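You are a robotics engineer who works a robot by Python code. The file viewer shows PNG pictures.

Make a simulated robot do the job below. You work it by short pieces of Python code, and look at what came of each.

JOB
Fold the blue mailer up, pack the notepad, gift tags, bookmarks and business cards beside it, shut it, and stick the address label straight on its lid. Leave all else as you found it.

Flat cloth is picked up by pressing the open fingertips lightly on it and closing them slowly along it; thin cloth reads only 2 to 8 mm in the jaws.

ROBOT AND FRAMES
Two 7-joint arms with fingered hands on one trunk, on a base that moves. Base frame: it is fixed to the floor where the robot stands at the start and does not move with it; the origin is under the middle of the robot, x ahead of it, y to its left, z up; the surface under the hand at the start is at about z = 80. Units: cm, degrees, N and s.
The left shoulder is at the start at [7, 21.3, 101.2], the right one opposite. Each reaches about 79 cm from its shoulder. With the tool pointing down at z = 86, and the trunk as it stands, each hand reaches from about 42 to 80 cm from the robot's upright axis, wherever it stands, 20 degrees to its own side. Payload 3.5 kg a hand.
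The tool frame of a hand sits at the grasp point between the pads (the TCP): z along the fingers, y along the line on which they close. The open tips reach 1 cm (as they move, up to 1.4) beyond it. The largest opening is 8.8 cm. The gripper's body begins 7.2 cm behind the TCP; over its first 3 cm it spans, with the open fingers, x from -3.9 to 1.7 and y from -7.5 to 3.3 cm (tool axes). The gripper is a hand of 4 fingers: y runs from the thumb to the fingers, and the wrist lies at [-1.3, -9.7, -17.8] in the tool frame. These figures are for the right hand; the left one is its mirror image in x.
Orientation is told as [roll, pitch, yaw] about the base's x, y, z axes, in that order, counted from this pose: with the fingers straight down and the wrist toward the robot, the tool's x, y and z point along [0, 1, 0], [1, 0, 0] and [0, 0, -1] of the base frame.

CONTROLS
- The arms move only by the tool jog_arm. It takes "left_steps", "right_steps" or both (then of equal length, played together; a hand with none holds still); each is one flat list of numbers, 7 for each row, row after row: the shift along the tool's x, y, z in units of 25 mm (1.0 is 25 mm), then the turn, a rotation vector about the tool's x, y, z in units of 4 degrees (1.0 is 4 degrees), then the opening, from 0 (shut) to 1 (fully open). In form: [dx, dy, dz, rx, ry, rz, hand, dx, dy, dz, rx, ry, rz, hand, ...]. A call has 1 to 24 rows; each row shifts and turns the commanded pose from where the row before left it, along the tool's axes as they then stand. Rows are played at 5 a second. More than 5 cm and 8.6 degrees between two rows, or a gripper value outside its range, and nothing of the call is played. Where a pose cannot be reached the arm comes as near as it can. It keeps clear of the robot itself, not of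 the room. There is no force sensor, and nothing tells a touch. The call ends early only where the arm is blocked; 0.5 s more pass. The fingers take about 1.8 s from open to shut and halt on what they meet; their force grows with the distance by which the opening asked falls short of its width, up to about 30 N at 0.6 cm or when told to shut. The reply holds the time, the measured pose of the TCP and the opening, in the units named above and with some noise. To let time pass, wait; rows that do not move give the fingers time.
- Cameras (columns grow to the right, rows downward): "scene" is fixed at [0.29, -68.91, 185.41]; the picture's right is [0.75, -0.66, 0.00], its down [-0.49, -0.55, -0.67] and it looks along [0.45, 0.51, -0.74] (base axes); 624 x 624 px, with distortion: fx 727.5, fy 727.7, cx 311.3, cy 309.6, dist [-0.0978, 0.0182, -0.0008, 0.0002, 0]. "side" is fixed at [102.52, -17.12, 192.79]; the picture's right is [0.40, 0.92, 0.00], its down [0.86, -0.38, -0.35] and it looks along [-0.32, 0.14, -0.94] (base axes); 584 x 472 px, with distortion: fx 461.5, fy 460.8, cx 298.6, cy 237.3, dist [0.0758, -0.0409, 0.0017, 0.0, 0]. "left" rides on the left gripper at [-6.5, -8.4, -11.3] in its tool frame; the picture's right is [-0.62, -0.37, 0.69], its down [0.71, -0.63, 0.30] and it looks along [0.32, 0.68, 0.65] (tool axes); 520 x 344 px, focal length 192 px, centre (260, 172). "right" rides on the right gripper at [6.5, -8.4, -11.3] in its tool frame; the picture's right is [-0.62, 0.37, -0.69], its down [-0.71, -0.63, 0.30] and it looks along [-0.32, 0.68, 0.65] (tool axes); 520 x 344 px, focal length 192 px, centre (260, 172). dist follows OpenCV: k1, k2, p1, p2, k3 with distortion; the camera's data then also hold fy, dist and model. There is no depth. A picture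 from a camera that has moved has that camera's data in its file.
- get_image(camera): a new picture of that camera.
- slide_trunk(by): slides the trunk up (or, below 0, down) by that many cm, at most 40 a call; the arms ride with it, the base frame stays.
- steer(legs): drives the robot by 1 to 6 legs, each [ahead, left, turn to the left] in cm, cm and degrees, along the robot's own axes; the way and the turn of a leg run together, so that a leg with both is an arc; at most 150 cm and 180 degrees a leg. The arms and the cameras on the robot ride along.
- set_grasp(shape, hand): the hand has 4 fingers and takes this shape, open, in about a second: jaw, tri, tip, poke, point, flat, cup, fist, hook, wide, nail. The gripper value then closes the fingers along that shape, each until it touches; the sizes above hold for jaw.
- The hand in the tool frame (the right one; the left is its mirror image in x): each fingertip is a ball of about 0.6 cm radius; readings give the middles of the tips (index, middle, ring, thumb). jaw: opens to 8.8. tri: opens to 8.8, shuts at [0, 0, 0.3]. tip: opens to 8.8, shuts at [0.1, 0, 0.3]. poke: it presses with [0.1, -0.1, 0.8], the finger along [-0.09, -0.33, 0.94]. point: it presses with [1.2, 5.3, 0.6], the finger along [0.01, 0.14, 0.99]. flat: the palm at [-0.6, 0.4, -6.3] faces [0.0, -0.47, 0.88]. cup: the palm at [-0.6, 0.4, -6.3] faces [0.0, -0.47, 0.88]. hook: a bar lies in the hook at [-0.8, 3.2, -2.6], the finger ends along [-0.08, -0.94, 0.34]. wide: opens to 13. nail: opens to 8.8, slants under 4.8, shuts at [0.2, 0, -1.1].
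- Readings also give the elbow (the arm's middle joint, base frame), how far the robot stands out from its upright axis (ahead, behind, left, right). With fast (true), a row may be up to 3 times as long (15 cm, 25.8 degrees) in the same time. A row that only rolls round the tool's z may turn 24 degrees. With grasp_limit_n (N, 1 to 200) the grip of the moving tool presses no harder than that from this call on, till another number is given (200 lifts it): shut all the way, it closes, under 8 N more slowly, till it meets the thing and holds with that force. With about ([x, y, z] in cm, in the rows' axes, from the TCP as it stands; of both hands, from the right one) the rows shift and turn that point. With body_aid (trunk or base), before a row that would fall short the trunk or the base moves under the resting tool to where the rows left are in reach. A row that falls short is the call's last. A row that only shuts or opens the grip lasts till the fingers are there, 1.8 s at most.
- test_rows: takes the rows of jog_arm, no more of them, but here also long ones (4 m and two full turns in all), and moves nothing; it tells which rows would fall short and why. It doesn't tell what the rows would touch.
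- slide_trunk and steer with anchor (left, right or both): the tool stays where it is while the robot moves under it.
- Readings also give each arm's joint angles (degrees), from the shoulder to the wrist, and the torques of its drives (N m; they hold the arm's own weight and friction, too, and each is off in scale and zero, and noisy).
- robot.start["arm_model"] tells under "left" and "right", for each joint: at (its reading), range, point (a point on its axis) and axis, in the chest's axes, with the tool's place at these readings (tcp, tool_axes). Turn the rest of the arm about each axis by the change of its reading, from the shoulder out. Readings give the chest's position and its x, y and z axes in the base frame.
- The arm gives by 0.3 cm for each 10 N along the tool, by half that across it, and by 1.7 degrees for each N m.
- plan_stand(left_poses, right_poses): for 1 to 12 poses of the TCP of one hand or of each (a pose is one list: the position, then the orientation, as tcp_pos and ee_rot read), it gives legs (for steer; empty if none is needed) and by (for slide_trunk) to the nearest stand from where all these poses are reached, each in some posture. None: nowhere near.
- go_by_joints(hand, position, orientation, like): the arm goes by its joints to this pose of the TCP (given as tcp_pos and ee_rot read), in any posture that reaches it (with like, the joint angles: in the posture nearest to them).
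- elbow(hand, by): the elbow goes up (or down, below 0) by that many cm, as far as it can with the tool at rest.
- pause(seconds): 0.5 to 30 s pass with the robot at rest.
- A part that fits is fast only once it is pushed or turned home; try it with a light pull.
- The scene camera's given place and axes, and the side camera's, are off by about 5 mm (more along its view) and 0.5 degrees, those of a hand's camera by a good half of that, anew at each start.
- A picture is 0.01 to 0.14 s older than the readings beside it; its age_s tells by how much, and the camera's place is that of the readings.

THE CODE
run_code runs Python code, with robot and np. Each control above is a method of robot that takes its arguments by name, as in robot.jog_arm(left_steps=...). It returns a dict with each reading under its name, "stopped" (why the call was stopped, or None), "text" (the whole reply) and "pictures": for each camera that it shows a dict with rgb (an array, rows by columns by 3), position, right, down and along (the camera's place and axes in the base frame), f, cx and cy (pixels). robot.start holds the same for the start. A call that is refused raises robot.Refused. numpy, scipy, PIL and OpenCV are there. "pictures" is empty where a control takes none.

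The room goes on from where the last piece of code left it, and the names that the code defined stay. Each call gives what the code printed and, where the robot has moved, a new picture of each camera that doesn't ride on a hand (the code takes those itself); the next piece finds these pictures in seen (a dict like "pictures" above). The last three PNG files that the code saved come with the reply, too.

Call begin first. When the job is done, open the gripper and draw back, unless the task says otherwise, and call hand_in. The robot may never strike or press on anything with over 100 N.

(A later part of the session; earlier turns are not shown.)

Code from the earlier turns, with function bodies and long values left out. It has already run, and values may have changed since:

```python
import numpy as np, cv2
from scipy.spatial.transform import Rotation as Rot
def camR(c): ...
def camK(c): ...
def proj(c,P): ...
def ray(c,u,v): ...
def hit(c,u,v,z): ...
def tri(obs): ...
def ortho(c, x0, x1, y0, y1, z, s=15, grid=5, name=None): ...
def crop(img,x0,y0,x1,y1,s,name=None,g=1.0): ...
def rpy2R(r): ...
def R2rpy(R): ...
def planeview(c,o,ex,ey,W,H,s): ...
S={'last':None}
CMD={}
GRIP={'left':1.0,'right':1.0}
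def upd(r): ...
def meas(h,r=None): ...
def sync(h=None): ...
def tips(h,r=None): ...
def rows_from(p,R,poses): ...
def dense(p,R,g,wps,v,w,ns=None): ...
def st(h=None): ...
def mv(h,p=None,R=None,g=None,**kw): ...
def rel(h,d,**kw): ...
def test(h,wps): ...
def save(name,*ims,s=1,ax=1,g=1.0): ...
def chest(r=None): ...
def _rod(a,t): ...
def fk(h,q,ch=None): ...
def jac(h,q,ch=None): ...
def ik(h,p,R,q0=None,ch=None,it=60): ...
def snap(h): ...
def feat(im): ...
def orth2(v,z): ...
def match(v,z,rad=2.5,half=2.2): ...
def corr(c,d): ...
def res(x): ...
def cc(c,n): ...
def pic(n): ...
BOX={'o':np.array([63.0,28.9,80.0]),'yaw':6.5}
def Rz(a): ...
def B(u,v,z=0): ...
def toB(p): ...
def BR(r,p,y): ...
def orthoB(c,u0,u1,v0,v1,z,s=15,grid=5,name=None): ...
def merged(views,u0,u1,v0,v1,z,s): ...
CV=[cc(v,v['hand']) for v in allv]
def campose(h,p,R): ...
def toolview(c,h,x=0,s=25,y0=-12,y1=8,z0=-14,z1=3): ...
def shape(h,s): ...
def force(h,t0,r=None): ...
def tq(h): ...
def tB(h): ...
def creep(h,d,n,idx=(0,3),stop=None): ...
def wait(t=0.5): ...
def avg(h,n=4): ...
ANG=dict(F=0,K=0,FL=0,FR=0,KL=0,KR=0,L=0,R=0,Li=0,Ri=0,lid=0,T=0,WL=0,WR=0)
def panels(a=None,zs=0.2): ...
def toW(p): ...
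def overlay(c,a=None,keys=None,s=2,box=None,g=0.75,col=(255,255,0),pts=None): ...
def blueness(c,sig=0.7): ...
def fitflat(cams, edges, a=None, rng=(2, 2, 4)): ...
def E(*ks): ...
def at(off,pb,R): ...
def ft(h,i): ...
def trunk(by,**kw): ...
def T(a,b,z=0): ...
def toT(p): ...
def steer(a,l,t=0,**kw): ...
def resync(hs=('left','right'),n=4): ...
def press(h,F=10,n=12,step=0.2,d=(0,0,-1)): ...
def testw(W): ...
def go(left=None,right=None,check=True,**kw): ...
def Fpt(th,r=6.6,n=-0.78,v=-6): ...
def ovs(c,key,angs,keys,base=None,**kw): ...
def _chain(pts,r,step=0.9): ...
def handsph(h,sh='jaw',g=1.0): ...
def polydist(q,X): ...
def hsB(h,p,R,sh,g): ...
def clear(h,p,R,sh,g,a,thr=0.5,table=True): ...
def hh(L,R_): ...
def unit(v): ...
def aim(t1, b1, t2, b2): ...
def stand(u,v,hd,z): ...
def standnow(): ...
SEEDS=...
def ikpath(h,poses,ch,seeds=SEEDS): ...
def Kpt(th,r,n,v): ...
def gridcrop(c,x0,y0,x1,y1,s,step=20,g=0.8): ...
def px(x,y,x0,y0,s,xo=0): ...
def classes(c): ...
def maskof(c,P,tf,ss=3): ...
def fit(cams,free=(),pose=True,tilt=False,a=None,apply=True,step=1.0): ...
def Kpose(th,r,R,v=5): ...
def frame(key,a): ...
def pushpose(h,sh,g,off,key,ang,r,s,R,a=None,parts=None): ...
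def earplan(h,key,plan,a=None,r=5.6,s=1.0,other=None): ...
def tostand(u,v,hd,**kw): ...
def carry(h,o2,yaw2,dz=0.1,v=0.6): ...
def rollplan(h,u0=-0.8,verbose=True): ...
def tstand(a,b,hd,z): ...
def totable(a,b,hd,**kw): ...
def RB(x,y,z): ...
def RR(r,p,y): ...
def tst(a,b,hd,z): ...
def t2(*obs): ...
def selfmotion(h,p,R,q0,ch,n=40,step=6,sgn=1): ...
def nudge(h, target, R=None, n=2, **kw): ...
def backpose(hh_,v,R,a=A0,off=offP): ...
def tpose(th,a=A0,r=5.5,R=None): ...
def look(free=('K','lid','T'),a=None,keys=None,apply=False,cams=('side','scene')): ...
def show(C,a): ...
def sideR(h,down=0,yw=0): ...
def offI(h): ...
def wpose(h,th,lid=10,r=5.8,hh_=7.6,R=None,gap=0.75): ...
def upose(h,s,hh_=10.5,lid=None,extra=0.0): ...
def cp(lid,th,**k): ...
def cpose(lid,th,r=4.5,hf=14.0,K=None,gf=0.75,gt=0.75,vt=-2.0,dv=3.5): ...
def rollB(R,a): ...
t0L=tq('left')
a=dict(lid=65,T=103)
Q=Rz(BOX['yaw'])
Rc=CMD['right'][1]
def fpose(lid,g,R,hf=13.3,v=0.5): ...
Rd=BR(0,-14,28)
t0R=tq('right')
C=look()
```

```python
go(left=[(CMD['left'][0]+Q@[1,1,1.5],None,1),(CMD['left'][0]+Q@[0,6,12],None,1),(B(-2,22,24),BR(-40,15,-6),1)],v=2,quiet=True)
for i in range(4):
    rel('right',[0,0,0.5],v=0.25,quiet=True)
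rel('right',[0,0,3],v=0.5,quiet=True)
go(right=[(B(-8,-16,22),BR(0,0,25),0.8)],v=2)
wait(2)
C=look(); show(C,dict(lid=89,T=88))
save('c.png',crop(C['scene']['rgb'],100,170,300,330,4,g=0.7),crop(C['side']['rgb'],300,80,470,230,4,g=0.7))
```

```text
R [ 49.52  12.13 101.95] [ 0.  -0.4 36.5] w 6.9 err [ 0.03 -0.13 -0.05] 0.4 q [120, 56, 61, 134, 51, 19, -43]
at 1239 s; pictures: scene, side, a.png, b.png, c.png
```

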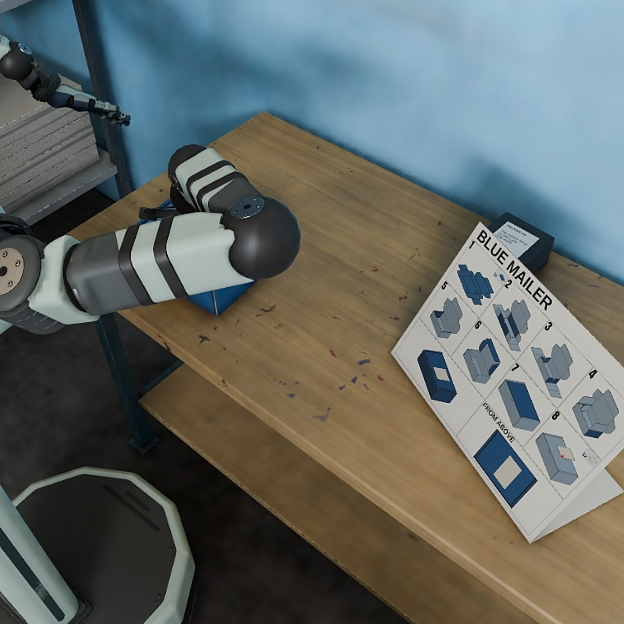

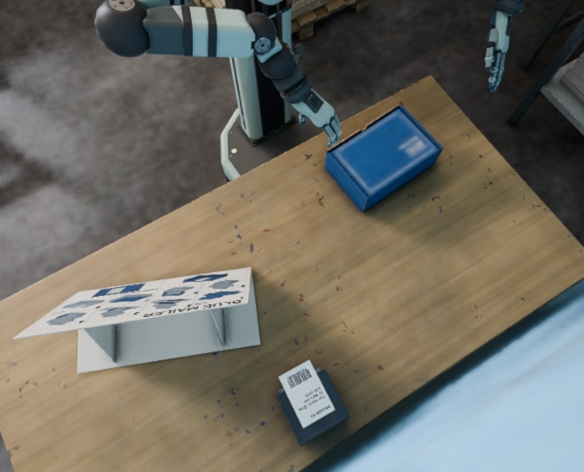

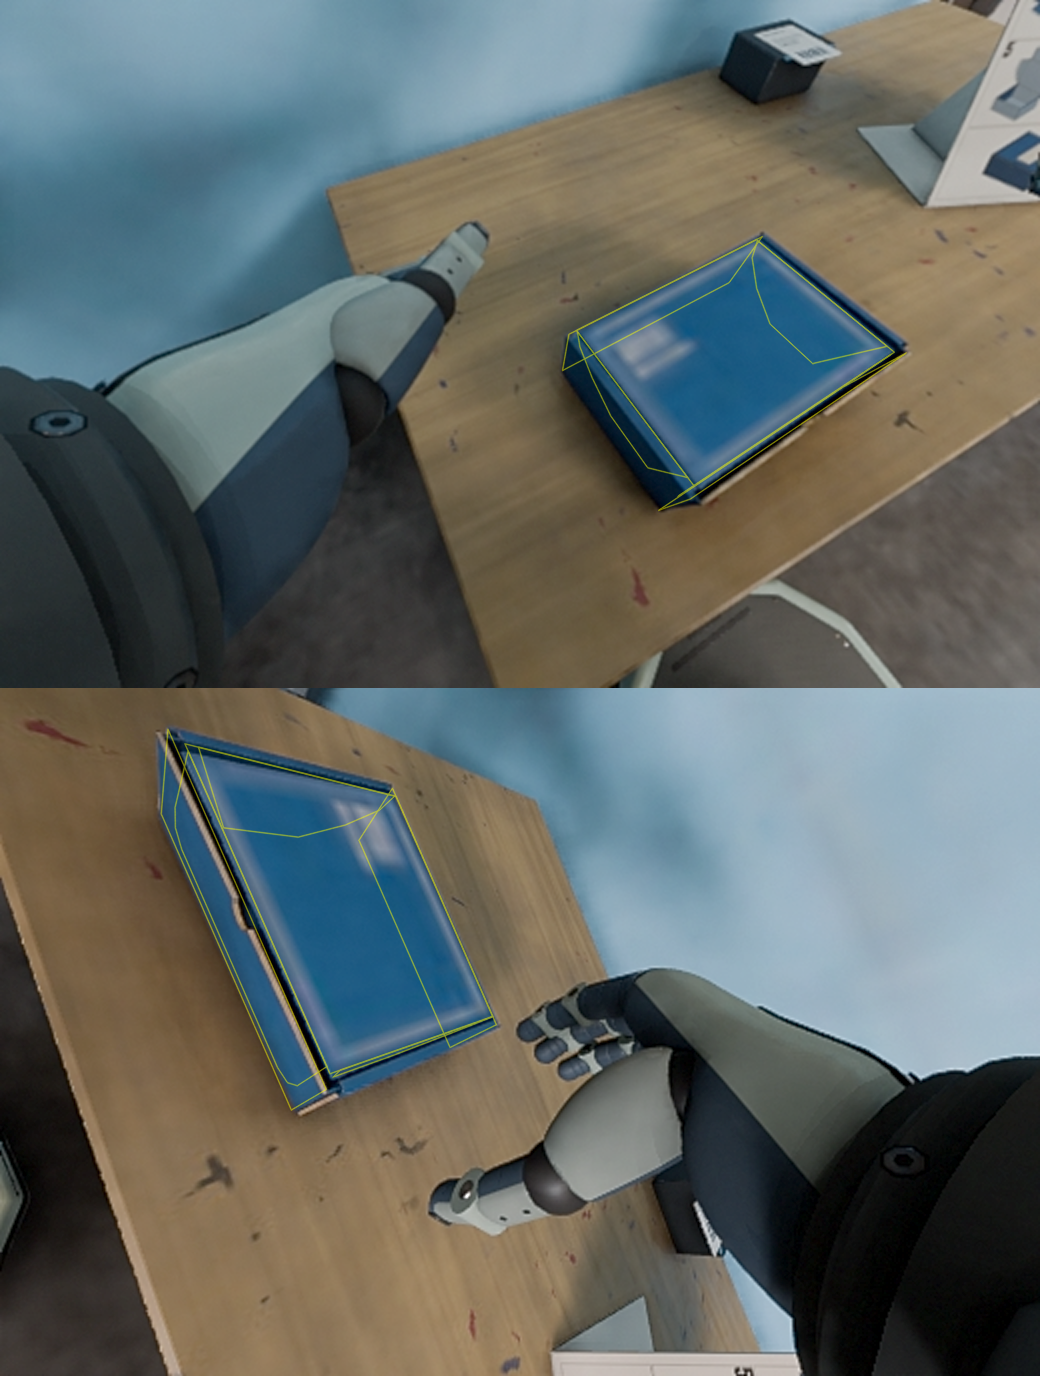

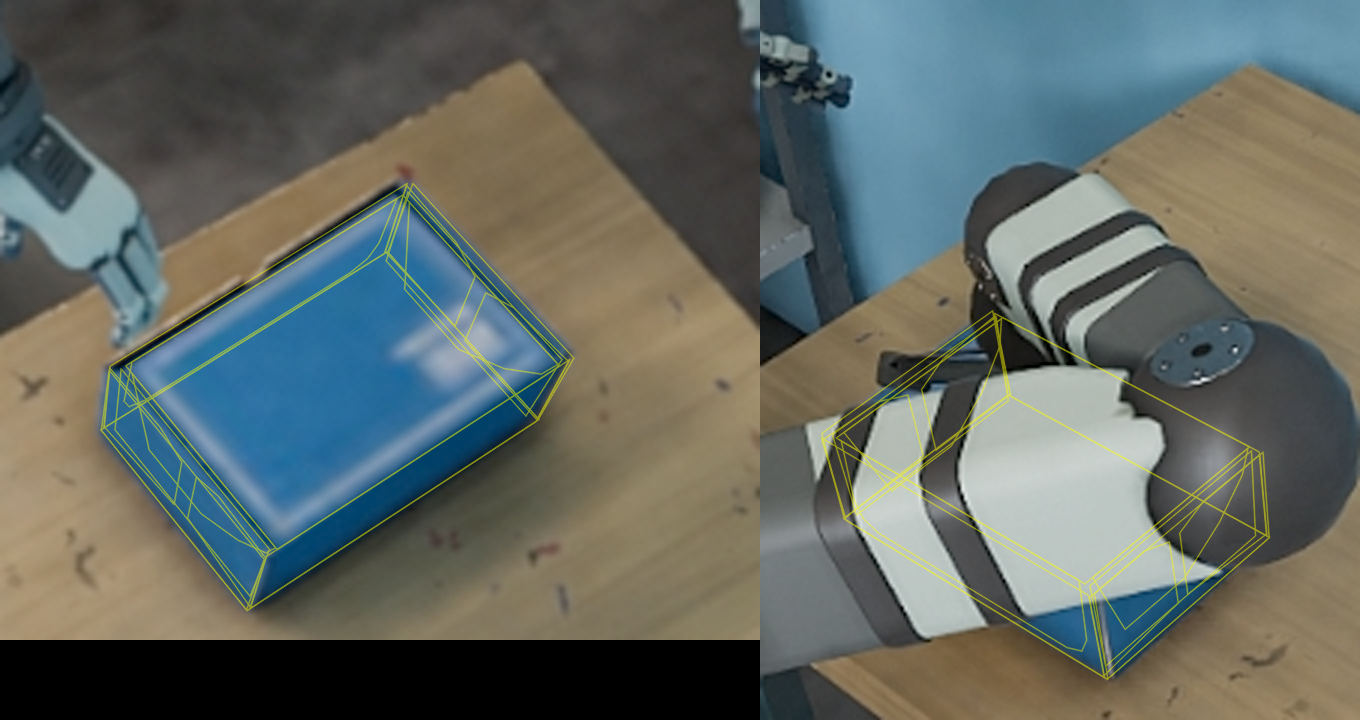

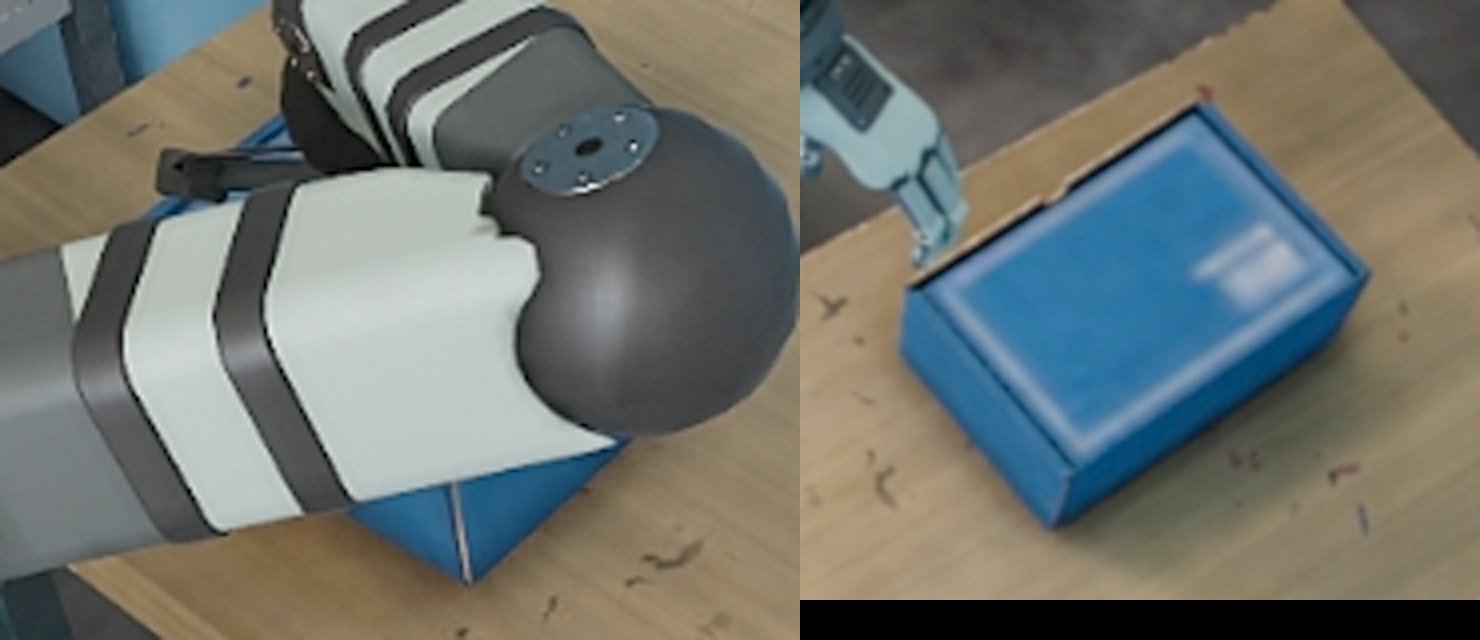

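```python
ANG.update(lid=89.5,T=88,F=87,K=90.5)
go(left=[(RB(47,24,104),RR(0,0,-15),1)],right=[(RB(48,-24,106),RR(0,0,10),0.5)],quiet=True)
totable(-40,-75,-10); resync(n=2); st()
import inspect
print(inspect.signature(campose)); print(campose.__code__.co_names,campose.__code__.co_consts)
```

```text
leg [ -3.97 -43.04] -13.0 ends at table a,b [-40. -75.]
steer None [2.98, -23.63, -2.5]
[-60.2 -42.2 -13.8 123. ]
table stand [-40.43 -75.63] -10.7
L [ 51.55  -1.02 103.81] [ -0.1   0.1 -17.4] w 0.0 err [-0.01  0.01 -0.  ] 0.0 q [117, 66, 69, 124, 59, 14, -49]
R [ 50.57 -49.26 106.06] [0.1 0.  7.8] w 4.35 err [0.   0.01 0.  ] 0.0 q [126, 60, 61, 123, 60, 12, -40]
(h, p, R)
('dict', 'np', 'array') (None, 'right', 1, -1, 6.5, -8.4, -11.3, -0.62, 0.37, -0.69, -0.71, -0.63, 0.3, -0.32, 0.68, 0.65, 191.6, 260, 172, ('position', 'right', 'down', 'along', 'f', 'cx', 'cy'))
at 1246 s; pictures: scene, side
```

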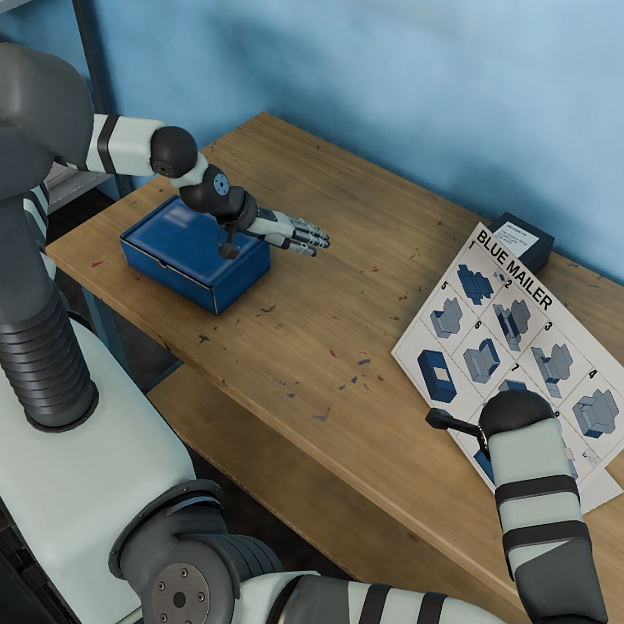

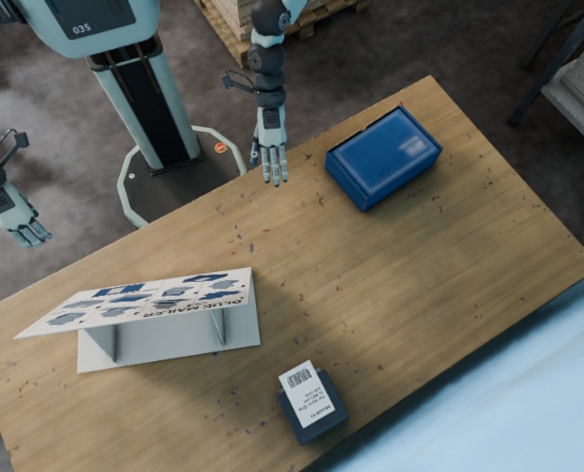

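```python
mv('right',[47,-56,97],[0,-25,-25],0.5)
c=pic('right'); sc=pic('scene')
def cardview(c,s=30):
    A=np.array([67,-14,80.]);Bq=np.array([56,-55,80.]);Tp=np.array([75,-17,110.])
    e1=unit(Bq-A); e2=Tp-A; e2=unit(e2-e1*(e2@e1))
    X,Y=np.meshgrid(np.arange(-1,45,1/s),np.arange(33,-1,-1/s))
    uv=np.nan_to_num(proj(c,A+X[...,None]*e1+Y[...,None]*e2),nan=-10).astype(np.float32)
    return cv2.remap(np.ascontiguousarray(c['rgb']),uv[...,0],uv[...,1],cv2.INTER_CUBIC)
save('a.png',cardview(c)); save('b.png',c,s=2); save('c.png',cardview(CV[1]))
```

```text
R [ 47.13 -55.7   97.03] [ -0.1 -24.9 -24.9] w 4.35 err [0.13 0.3  0.03] 0.1 q [116, -6, 3, 137, 69, 63, 82]
at 1250 s; pictures: scene, side, a.png, b.png, c.png
```

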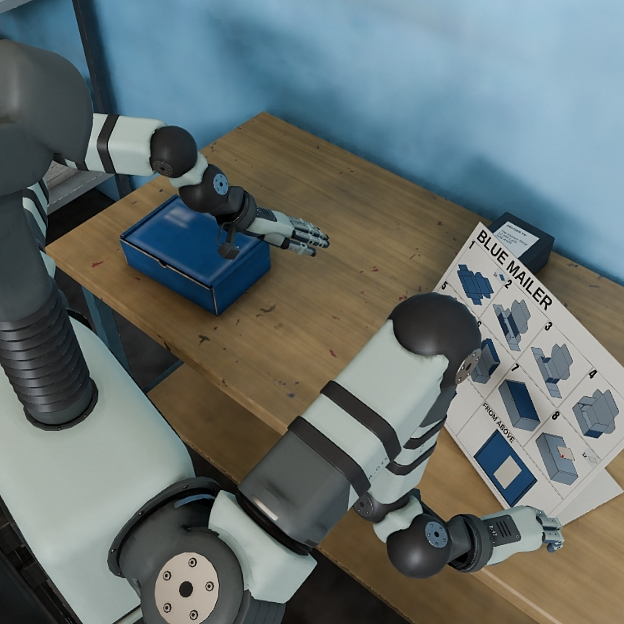

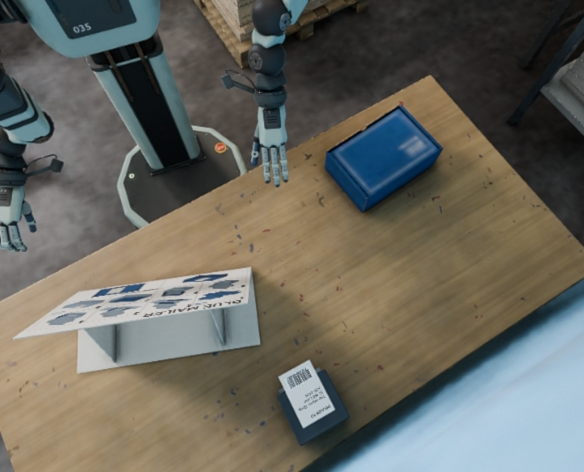

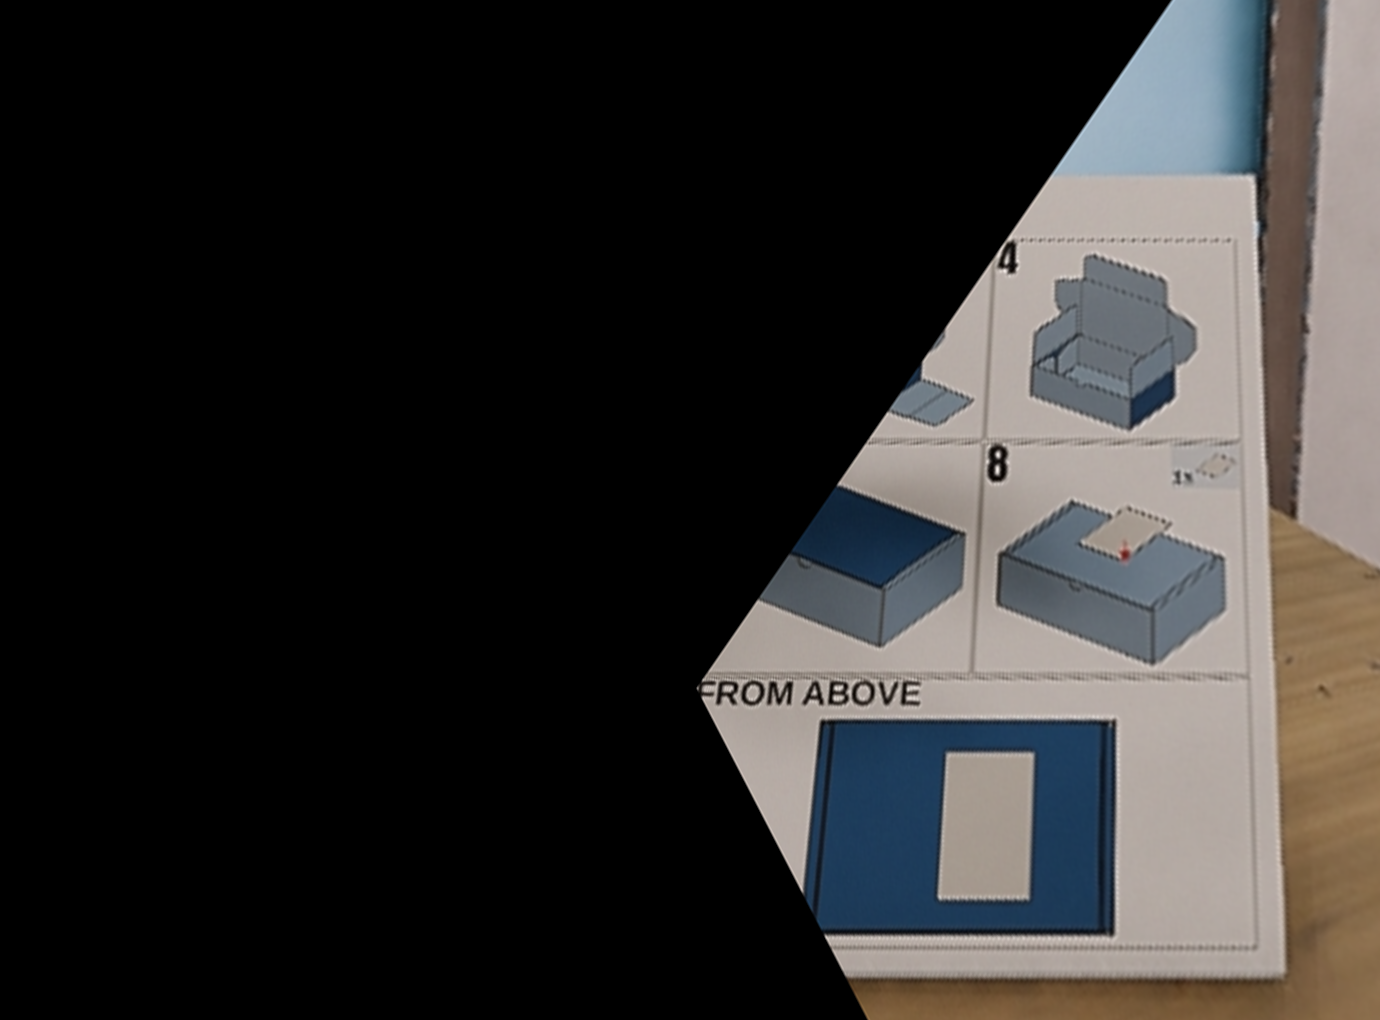

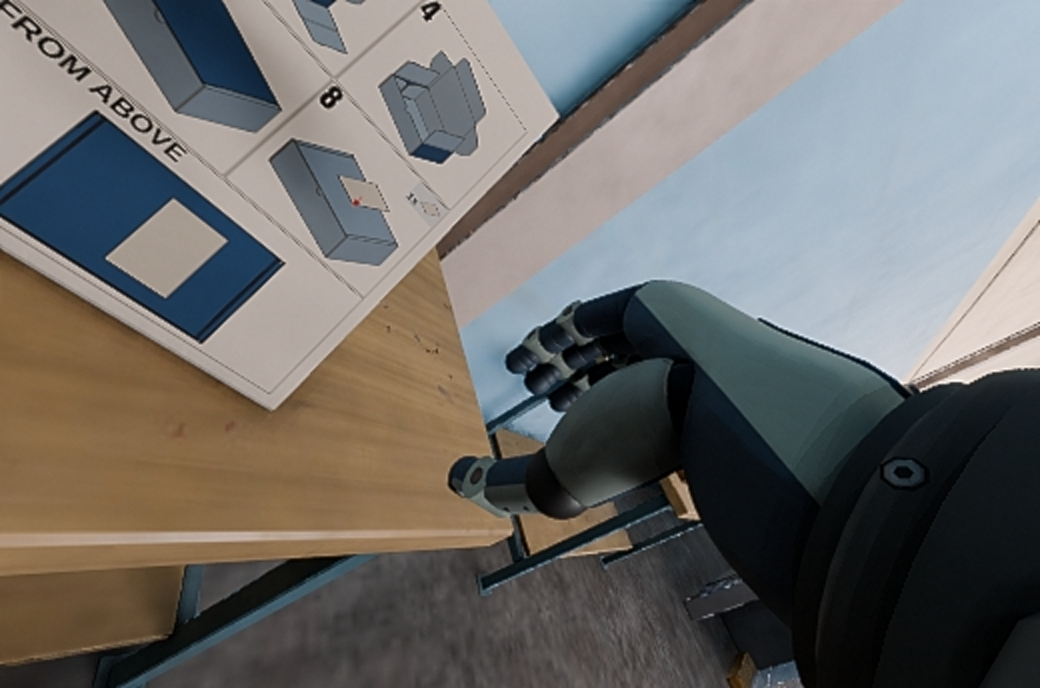

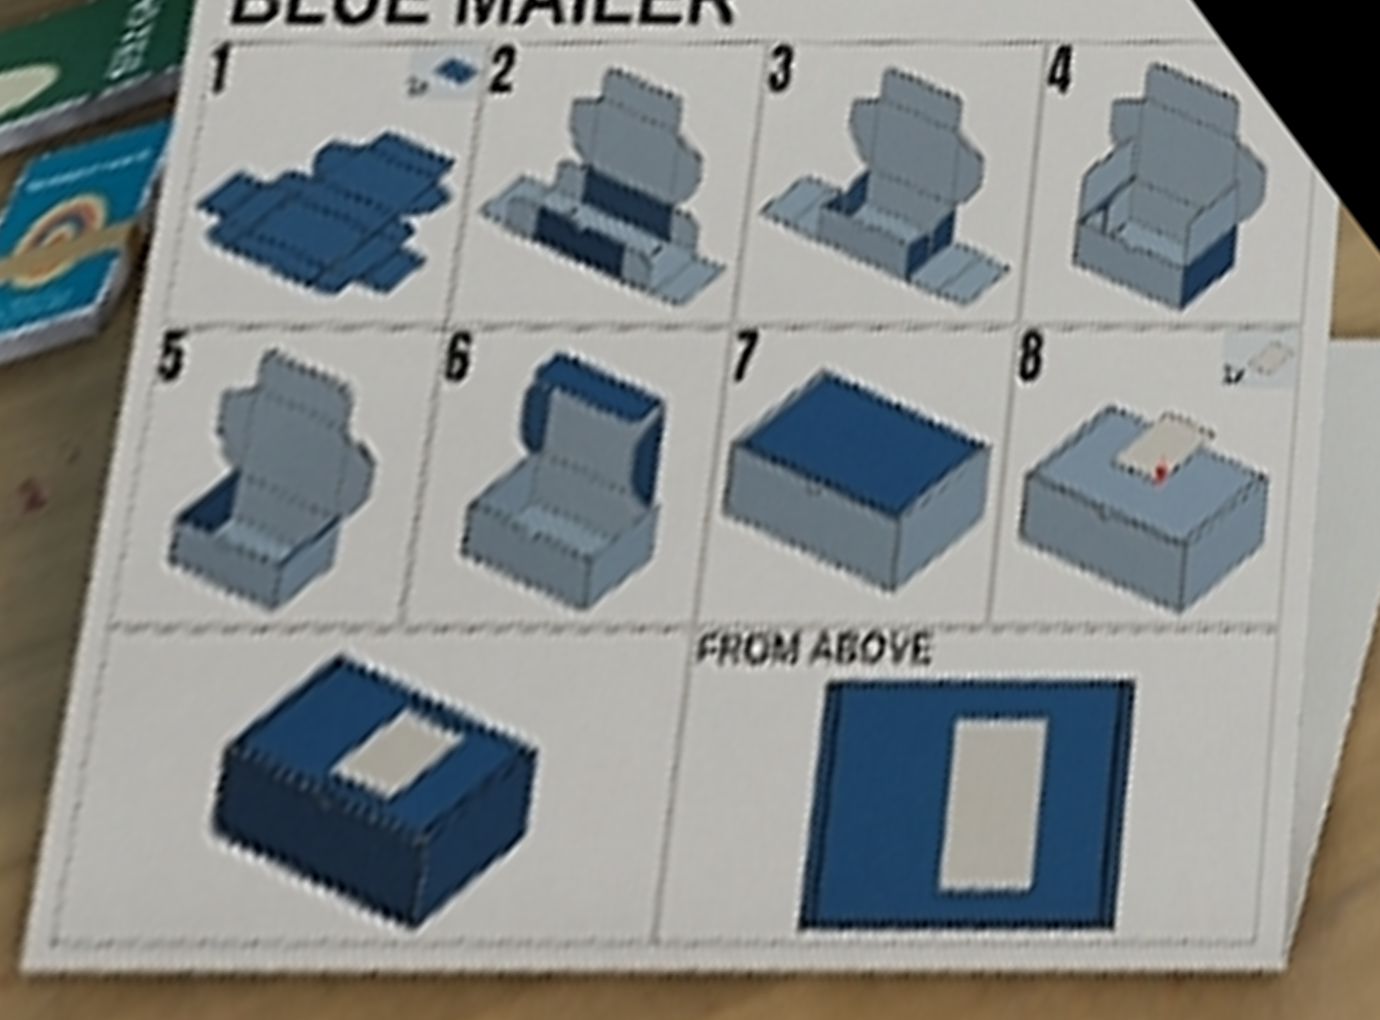

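```python
mv('right',RB(46,-24,106),RR(0,0,10),0.5)
LY=3.7
def pinR(rel_yaw,up=True,tilt=0,ly=LY):
    # label frame -> base; z of the tool lies in the label's plane, turned by rel_yaw; label slopes down by tilt along its length
    z=Rz(rel_yaw)@[1,0,0.]; y=np.array([0,0,-1. if up else 1.]); R=np.array([np.cross(y,z),y,z]).T
    return Rz(ly)@Rot.from_euler('y',tilt,degrees=True).as_matrix()@R
S2=SEEDS+[[20,30,0,80,0,0,90],[40,20,20,80,40,40,120],[60,10,0,80,-40,40,150],[10,40,-20,70,0,30,60],[90,20,30,70,0,-60,-170]]
for stn in ((-27,-56,-45,112),(-27,-56,-45,104),(-28,-60,-30,110),(-27,-48,-55,110),(-27,-48,-45,118)):
  for ry in (-28,-40):
    R=pinR(ry); P0_=np.array([95.7,-13.5,87.75])
    poses=[(P0_-R[:,2]*10,R),(P0_,R),(P0_+[-10,4,6],R)]
    e,m,Qs=ikpath('left',poses,tst(*stn),S2); print(stn,ry,round(e,2),round(m),Qs[1].round().tolist(),fk('left',Qs[1],tst(*stn))[2][3].round())
for stn in ((-55,0,0,116),(-55,0,0,108),(-58,-8,0,110),(-52,5,-15,110)):
  for ry in (-28,):
    poses=[(B(-4.6,-2,z),pinR(ry,tilt=t,ly=BOX['yaw'])) for z,t in ((20,0),(14,20),(10.3,30))]
    e,m,Qs=ikpath('left',poses,stand(*stn),S2); print(stn,ry,round(e,2),round(m),Qs[[0,2]].round().tolist(),fk('left',Qs[2],stand(*stn))[2][3].round())
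```

```text
R [ 48.7  -49.19 105.92] [-0.1 -0.1  7.8] w 4.35 err [ 0.18  0.09 -0.08] 0.3 q [158, 11, -9, 130, -8, 8, -23]
(-27, -56, -45, 112) -28 0.0 30 [81.0, 46.0, 82.0, 65.0, 26.0, 24.0, 110.0] [ 61.  13. 108.]
(-27, -56, -45, 112) -40 0.0 30 [83.0, 50.0, 77.0, 64.0, 20.0, 10.0, 103.0] [ 61.  15. 109.]
(-27, -56, -45, 104) -28 0.0 30 [105.0, 45.0, 56.0, 71.0, 31.0, 17.0, 129.0] [ 61.  13. 108.]
(-27, -56, -45, 104) -40 0.0 30 [99.0, 51.0, 68.0, 69.0, 28.0, 8.0, 110.0] [ 61.  16. 106.]
(-28, -60, -30, 110) -28 0.0 30 [84.0, 24.0, 80.0, 46.0, 27.0, 13.0, 107.0] [ 57.   9. 107.]
(-28, -60, -30, 110) -40 0.0 30 [85.0, 26.0, 74.0, 44.0, 22.0, -2.0, 101.0] [ 57.  10. 107.]
(-27, -48, -55, 110) -28 0.0 30 [81.0, 50.0, 86.0, 62.0, 31.0, 27.0, 112.0] [ 62.  14. 107.]
(-27, -48, -55, 110) -40 0.0 30 [84.0, 54.0, 80.0, 62.0, 25.0, 13.0, 105.0] [ 62.  16. 107.]
(-27, -48, -45, 118) -28 0.01 25 [79.0, 18.0, 54.0, 27.0, 17.0, 6.0, 132.0] [ 57.   7. 111.]
(-27, -48, -45, 118) -40 0.01 28 [81.0, 21.0, 40.0, 30.0, 4.0, -4.0, 135.0] [ 58.   9. 111.]
(-55, 0, 0, 116) -28 0.01 19 [[97.0, 23.0, 82.0, 123.0, 61.0, 47.0, 153.0], [84.0, 23.0, 92.0, 104.0, 65.0, 19.0, 144.0]] [ 29.  55. 113.]
(-55, 0, 0, 108) -28 0.02 11 [[106.0, 23.0, 92.0, 123.0, 73.0, 34.0, 160.0], [96.0, 22.0, 93.0, 106.0, 70.0, 9.0, 152.0]] [ 29.  55. 111.]
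(-58, -8, 0, 110) -28 0.01 18 [[122.0, 37.0, 63.0, 126.0, 41.0, 29.0, 145.0], [105.0, 35.0, 75.0, 107.0, 54.0, 1.0, 142.0]] [ 23.  52. 116.]
(-52, 5, -15, 110) -28 0.01 7 [[149.0, 2.0, 45.0, 137.0, 41.0, 31.0, -159.0], [149.0, -15.0, 11.0, 125.0, -15.0, 7.0, -165.0]] [ 27.  36. 133.]
at 1252 s; pictures: scene, side
```

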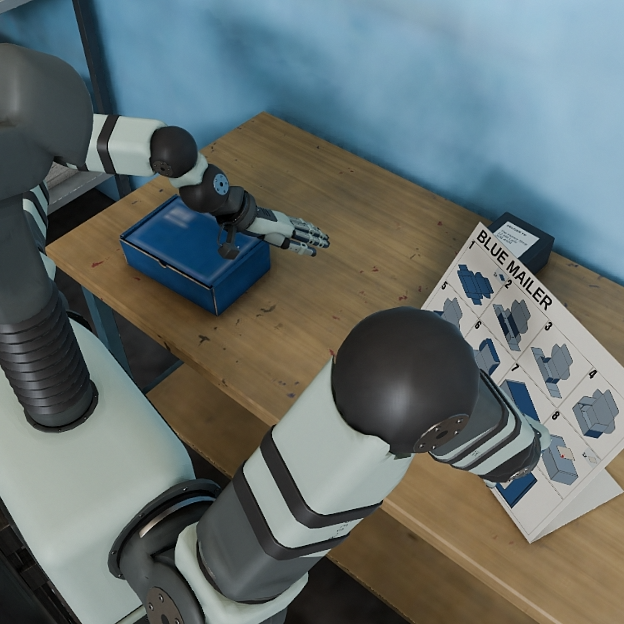

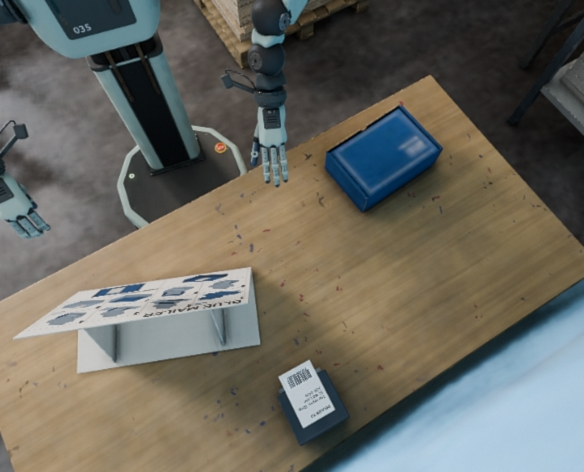

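```python
import inspect
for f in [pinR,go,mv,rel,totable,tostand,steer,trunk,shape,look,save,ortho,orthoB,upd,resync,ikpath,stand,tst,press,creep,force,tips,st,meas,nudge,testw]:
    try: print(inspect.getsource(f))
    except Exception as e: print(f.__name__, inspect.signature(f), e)
C=look()
save('a',C['scene']['rgb'],C['side']['rgb'])
```

```text
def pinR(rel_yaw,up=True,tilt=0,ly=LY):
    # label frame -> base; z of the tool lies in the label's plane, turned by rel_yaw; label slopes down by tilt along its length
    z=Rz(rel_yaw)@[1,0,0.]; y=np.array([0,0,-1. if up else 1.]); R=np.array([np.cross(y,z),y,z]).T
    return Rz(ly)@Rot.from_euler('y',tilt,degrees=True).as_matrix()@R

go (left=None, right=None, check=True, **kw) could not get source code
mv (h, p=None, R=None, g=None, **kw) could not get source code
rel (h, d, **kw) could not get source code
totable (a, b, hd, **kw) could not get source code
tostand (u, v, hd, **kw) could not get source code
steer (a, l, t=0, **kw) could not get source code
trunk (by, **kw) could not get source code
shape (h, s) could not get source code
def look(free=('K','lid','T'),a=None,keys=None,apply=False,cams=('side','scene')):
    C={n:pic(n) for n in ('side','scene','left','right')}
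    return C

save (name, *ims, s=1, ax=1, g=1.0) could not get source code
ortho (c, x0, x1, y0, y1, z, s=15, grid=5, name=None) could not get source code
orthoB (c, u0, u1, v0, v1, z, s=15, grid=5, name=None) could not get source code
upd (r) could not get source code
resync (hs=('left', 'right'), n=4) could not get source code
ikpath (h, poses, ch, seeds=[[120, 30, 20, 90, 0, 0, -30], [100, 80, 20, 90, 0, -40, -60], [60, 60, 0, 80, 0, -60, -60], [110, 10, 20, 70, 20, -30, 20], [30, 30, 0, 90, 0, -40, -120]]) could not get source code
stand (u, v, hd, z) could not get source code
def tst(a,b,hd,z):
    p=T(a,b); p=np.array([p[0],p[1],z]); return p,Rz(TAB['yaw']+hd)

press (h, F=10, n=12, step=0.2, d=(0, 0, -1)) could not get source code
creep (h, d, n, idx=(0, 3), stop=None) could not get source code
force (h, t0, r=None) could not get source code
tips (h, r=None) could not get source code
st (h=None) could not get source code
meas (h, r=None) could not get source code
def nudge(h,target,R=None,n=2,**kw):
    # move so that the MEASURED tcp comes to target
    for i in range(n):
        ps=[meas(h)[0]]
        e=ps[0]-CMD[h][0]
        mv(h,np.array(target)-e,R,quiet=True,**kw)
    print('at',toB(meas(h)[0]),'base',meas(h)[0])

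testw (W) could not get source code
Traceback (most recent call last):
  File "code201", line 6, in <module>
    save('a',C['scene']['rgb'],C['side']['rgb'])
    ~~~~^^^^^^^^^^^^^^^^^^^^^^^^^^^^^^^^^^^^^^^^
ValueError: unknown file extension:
at 1252 s; pictures: none, as the robot has not moved
```

```python
save('a.png',C['scene']['rgb'],s=1.5)
save('b.png',C['side']['rgb'],s=1.5)
st()
print(CMD)
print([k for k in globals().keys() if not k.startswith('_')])
```

```text
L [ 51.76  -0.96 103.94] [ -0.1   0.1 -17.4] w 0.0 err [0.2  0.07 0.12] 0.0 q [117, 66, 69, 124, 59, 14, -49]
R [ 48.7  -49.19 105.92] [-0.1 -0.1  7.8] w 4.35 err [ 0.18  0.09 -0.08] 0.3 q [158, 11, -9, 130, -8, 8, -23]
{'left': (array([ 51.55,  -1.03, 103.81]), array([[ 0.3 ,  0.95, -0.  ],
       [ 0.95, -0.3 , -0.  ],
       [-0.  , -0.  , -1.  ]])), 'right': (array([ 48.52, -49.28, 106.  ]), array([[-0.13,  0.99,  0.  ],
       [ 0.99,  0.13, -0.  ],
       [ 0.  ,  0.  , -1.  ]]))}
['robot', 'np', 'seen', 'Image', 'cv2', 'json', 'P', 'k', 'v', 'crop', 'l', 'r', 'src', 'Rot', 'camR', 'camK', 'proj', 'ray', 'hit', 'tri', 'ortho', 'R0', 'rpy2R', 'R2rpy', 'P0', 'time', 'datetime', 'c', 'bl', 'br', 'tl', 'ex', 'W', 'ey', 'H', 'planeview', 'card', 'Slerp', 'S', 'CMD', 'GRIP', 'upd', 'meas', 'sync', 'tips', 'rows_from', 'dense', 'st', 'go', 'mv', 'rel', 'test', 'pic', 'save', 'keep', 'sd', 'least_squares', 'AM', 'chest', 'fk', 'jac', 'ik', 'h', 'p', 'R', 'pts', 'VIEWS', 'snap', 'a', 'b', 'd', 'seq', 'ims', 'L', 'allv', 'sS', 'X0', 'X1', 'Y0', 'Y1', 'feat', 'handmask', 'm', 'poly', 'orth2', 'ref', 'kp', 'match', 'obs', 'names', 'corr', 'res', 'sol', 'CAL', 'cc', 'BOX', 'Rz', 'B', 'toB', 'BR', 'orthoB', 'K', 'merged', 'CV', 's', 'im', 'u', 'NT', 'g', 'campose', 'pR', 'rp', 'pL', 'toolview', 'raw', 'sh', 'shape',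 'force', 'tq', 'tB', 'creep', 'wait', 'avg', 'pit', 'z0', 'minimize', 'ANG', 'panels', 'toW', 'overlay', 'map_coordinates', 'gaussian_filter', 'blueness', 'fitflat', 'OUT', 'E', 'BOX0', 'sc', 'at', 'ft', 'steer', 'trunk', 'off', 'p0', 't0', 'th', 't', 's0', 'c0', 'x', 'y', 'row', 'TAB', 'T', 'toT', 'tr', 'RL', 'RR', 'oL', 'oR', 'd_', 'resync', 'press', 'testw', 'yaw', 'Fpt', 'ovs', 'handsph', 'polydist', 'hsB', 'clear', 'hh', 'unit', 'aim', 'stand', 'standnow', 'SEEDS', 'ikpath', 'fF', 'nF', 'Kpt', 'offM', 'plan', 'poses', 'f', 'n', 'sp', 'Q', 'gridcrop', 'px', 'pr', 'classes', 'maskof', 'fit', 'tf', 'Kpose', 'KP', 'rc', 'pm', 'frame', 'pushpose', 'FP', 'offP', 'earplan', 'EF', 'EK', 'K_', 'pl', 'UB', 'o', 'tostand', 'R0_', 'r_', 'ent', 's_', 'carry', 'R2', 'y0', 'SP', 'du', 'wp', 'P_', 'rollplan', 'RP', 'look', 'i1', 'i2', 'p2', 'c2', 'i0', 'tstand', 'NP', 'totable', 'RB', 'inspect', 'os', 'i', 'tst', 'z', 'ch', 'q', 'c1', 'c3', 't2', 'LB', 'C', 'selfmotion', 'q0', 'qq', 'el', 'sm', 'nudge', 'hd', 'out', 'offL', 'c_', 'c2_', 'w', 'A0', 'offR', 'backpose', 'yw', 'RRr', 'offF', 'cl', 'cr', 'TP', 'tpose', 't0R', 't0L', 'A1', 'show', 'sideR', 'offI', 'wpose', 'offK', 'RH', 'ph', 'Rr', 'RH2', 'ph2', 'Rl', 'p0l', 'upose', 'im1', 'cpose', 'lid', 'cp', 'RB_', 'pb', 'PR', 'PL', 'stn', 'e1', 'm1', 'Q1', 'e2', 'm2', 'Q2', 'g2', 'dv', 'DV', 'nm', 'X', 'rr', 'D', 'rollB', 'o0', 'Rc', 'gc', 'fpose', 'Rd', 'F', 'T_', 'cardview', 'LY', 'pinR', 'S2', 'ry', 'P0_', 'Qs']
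at 1252 s; pictures: a.png, b.png
```

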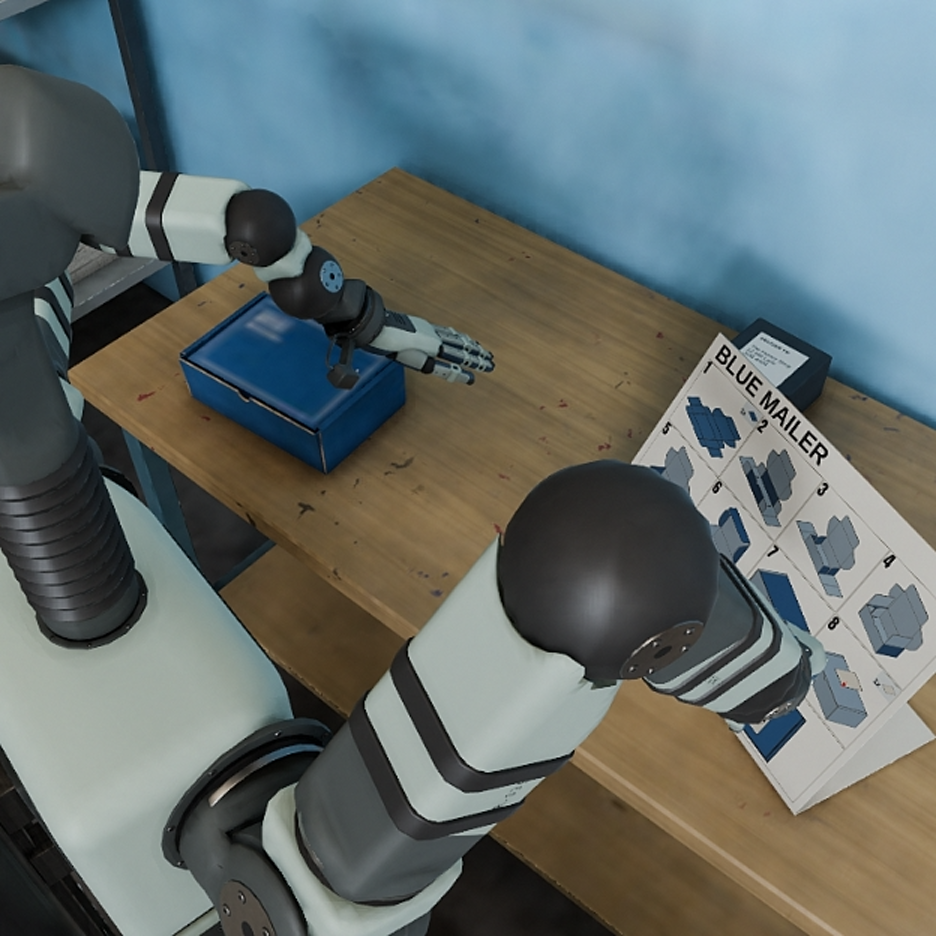

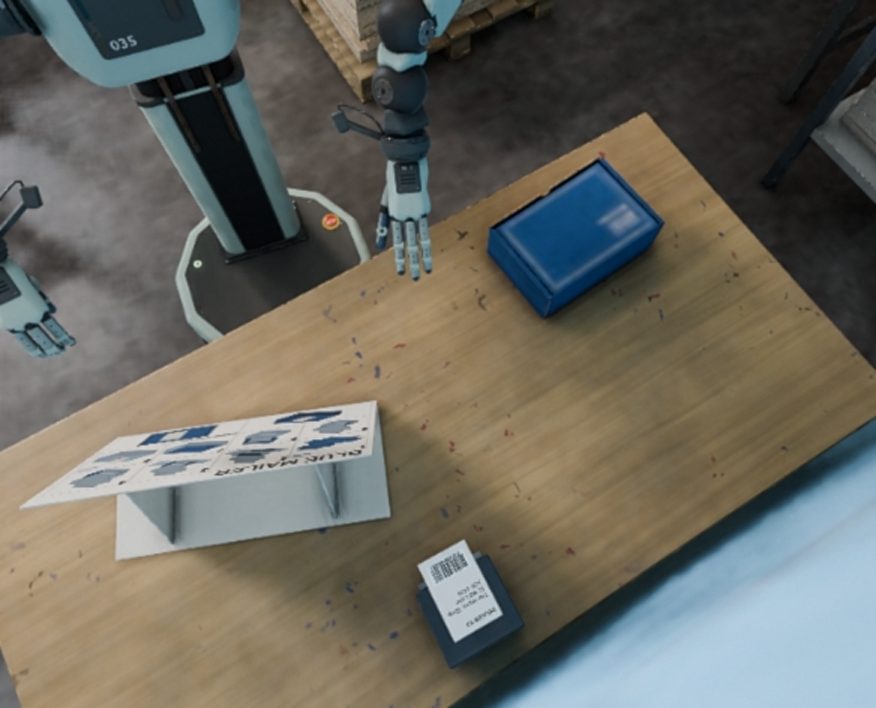

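```python
ch=chest(); print(ch)
qn=np.array([117,66,69,124,59,14,-49.])
print(fk('left',qn,ch)[:2])
for p,yw in [((60,4,104),-10),((62,6,104),0),((65,8,104),-15),((62,4,100),-25)]:
    R=pinR(yw,ly=0)
    r=ik('left',np.array(p,float),R,q0=np.array([84,23,92,104,65,19,130.]),ch=ch)
    print(p,yw,r)
```

```text
(array([  3.58, -23.35, 122.7 ]), array([[ 1.  ,  0.04,  0.  ],
       [-0.04,  1.  ,  0.  ],
       [-0.  , -0.  ,  1.  ]]))
(array([ 51.58,  -0.95, 103.93]), array([[ 0.29,  0.96,  0.01],
       [ 0.96, -0.29, -0.01],
       [-0.01,  0.01, -1.  ]]))
(60, 4, 104) -10 (array([ 78.31,  75.46,  93.17, 121.66,  35.25,  34.14, 109.42]), np.float64(0.0007795277330193852))
(62, 6, 104) 0 (array([ 80.69,  70.25,  92.4 , 117.37,  41.69,  41.44, 119.9 ]), np.float64(0.0013461408091311263))
(65, 8, 104) -15 (array([ 78.47,  74.07,  93.76, 105.34,  31.05,  17.57,  97.14]), np.float64(0.0002236451534432861))
(62, 4, 100) -25 (array([ 71.64,  75.24,  91.79, 108.93,  22.24,  13.55,  88.2 ]), np.float64(0.00015217562749914712))
at 1252 s; pictures: none, as the robot has not moved
```

```python
Rt=pinR(-20,ly=0); pt=np.array([62,5,106.])
qt,e=ik('left',pt,Rt,q0=np.array([80,70,92,110,30,20,100.]),ch=ch); print(qt,e)
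wps=[]
for s_ in np.linspace(0,1,11)[1:]:
    q_=qn+(qt-qn)*s_
    p_,R_=fk('left',q_,ch)[:2]
    print(round(s_,1),p_,R2rpy(R_),'wrist',p_+R_@[1.3,-9.7,-17.8],'cam',p_+R_@[-6.5,-8.4,-11.3])
    wps.append((p_,R_,0.3))
wps[-1]=(pt,Rt,0.3)
print(testw({'left':wps}))
```

```text
[ 83.7   77.36  91.37 113.93  33.99  16.92  98.97] 0.00030004765773531154
0.1 [ 52.3   -2.15 103.94] [-12.67  -0.15  -3.94] wrist [ 42.93   3.68 121.  ] cam [ 43.62  -5.42 116.37]
0.2 [ 53.23  -3.03 104.17] [-24.52   3.35   8.69] wrist [ 43.27   4.11 120.37] cam [ 45.88  -5.4  117.62]
0.3 [ 54.35  -3.52 104.57] [-35.39   9.58  20.33] wrist [ 43.58   4.61 119.75] cam [ 48.18  -4.48 118.76]
0.4 [ 55.61  -3.56 105.04] [-45.04  18.    30.77] wrist [ 43.86   5.17 119.13] cam [ 50.34  -2.74 119.61]
0.5 [ 56.93  -3.13 105.53] [-53.47  28.06  40.05] wrist [ 44.12   5.8  118.52] cam [ 52.21  -0.29 120.03]
0.6 [ 58.24  -2.22 105.95] [-60.85  39.31  48.36] wrist [ 44.33   6.49 117.93] cam [ 53.62   2.67 119.93]
0.7 [ 59.47  -0.88 106.24] [-67.4   51.37  55.92] wrist [ 44.52   7.25 117.34] cam [ 54.48   5.92 119.26]
0.8 [ 60.53   0.83 106.36] [-73.31  63.97  62.95] wrist [ 44.66   8.06 116.78] cam [ 54.75   9.2  118.07]
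0.9 [ 61.39   2.82 106.28] [-78.77  76.9   69.61] wrist [ 44.77   8.94 116.23] cam [ 54.44  12.29 116.41]
1.0 [ 62.   5. 106.] [-159.06   90.      0.94] wrist [ 44.83   9.87 115.7 ] cam [ 53.6   14.97 114.4 ]
every row is in reach
at 1252 s; pictures: scene, side
```

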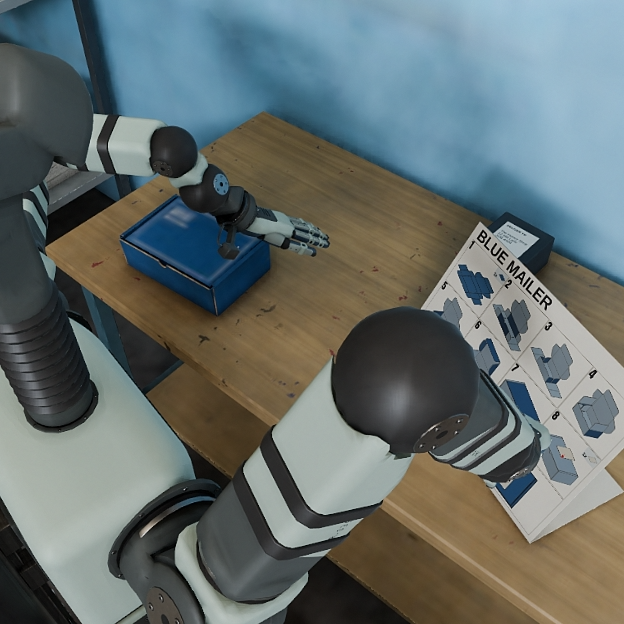

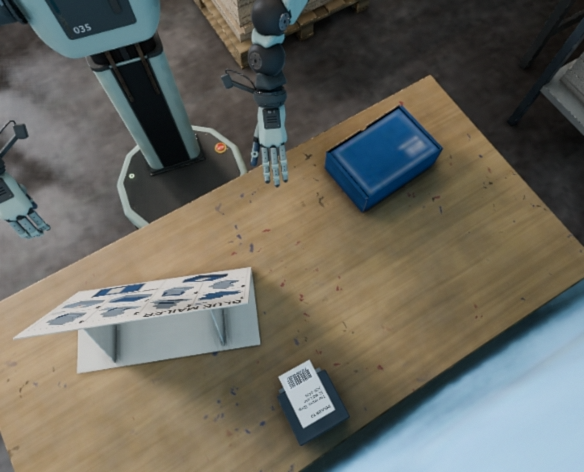

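```python
shape('left','jaw')
go(left=wps,grasp_limit_n=12)
st()
print(S['text'][-900:])
```

```text
L [ 61.91   4.91 106.22] [-141.5   89.8   18.3] w 2.56 err [-0.09 -0.09  0.22] 0.3 q [101, 77, 71, 115, 30, 16, 101]
L [ 61.91   4.91 106.22] [-141.5   89.8   18.3] w 2.56 err [-0.09 -0.09  0.22] 0.3 q [101, 77, 71, 115, 30, 16, 101]
R [ 48.63 -49.11 105.87] [ 0.  -0.2  7.6] w 4.35 err [ 0.11  0.17 -0.13] 0.2 q [158, 11, -9, 130, -8, 8, -23]
[2.23, 1.86, 0.01], [-0.04, -1.94, 0.34]]
left_joint angles: [101.0, 77.1, 71.2, 114.7, 29.8, 16.2, 100.8]
left_joint torques: [8.5, -0.75, 7.97, -0.38, -1.3, 0.14, 0.03]
left_elbow: [21.96, 25.52, 123.58]
right_tcp_pos: [48.63, -49.11, 105.87]
right_ee_rot: [0.0, -0.2, 7.6]
right_grip_width: 4.35
right_shape: jaw
right_fingertips: [[0.55, 2.78, 0.42], [-0.95, 2.86, 0.28], [-2.25, 2.79, 0.01], [-0.04, -2.89, 0.33]]
right_joint angles: [157.5, 10.9, -8.6, 129.7, -8.0, 8.2, -22.9]
right_joint torques: [8.97, -2.75, 0.94, -3.45, -0.53, 0.33, 0.05]
right_elbow: [22.87, -51.43, 148.62]
left joints allow a turn about the tool's z of: [50.0, -90.0]
trunk travel left (down, up): [-79.2, 4.8]
robot x, y, heading: [2.98, -23.64, -2.5]
stands out: [59.0, 26.5, 56.3, 32.8]
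chest position: [3.57, -23.32, 122.7]
chest axes: [[0.9991, -0.0417, -0.0026], [0.0417, 0.9991, -0.0009], [0.0026, 0.0008, 1.0]]
at 1260 s; pictures: scene, side
```

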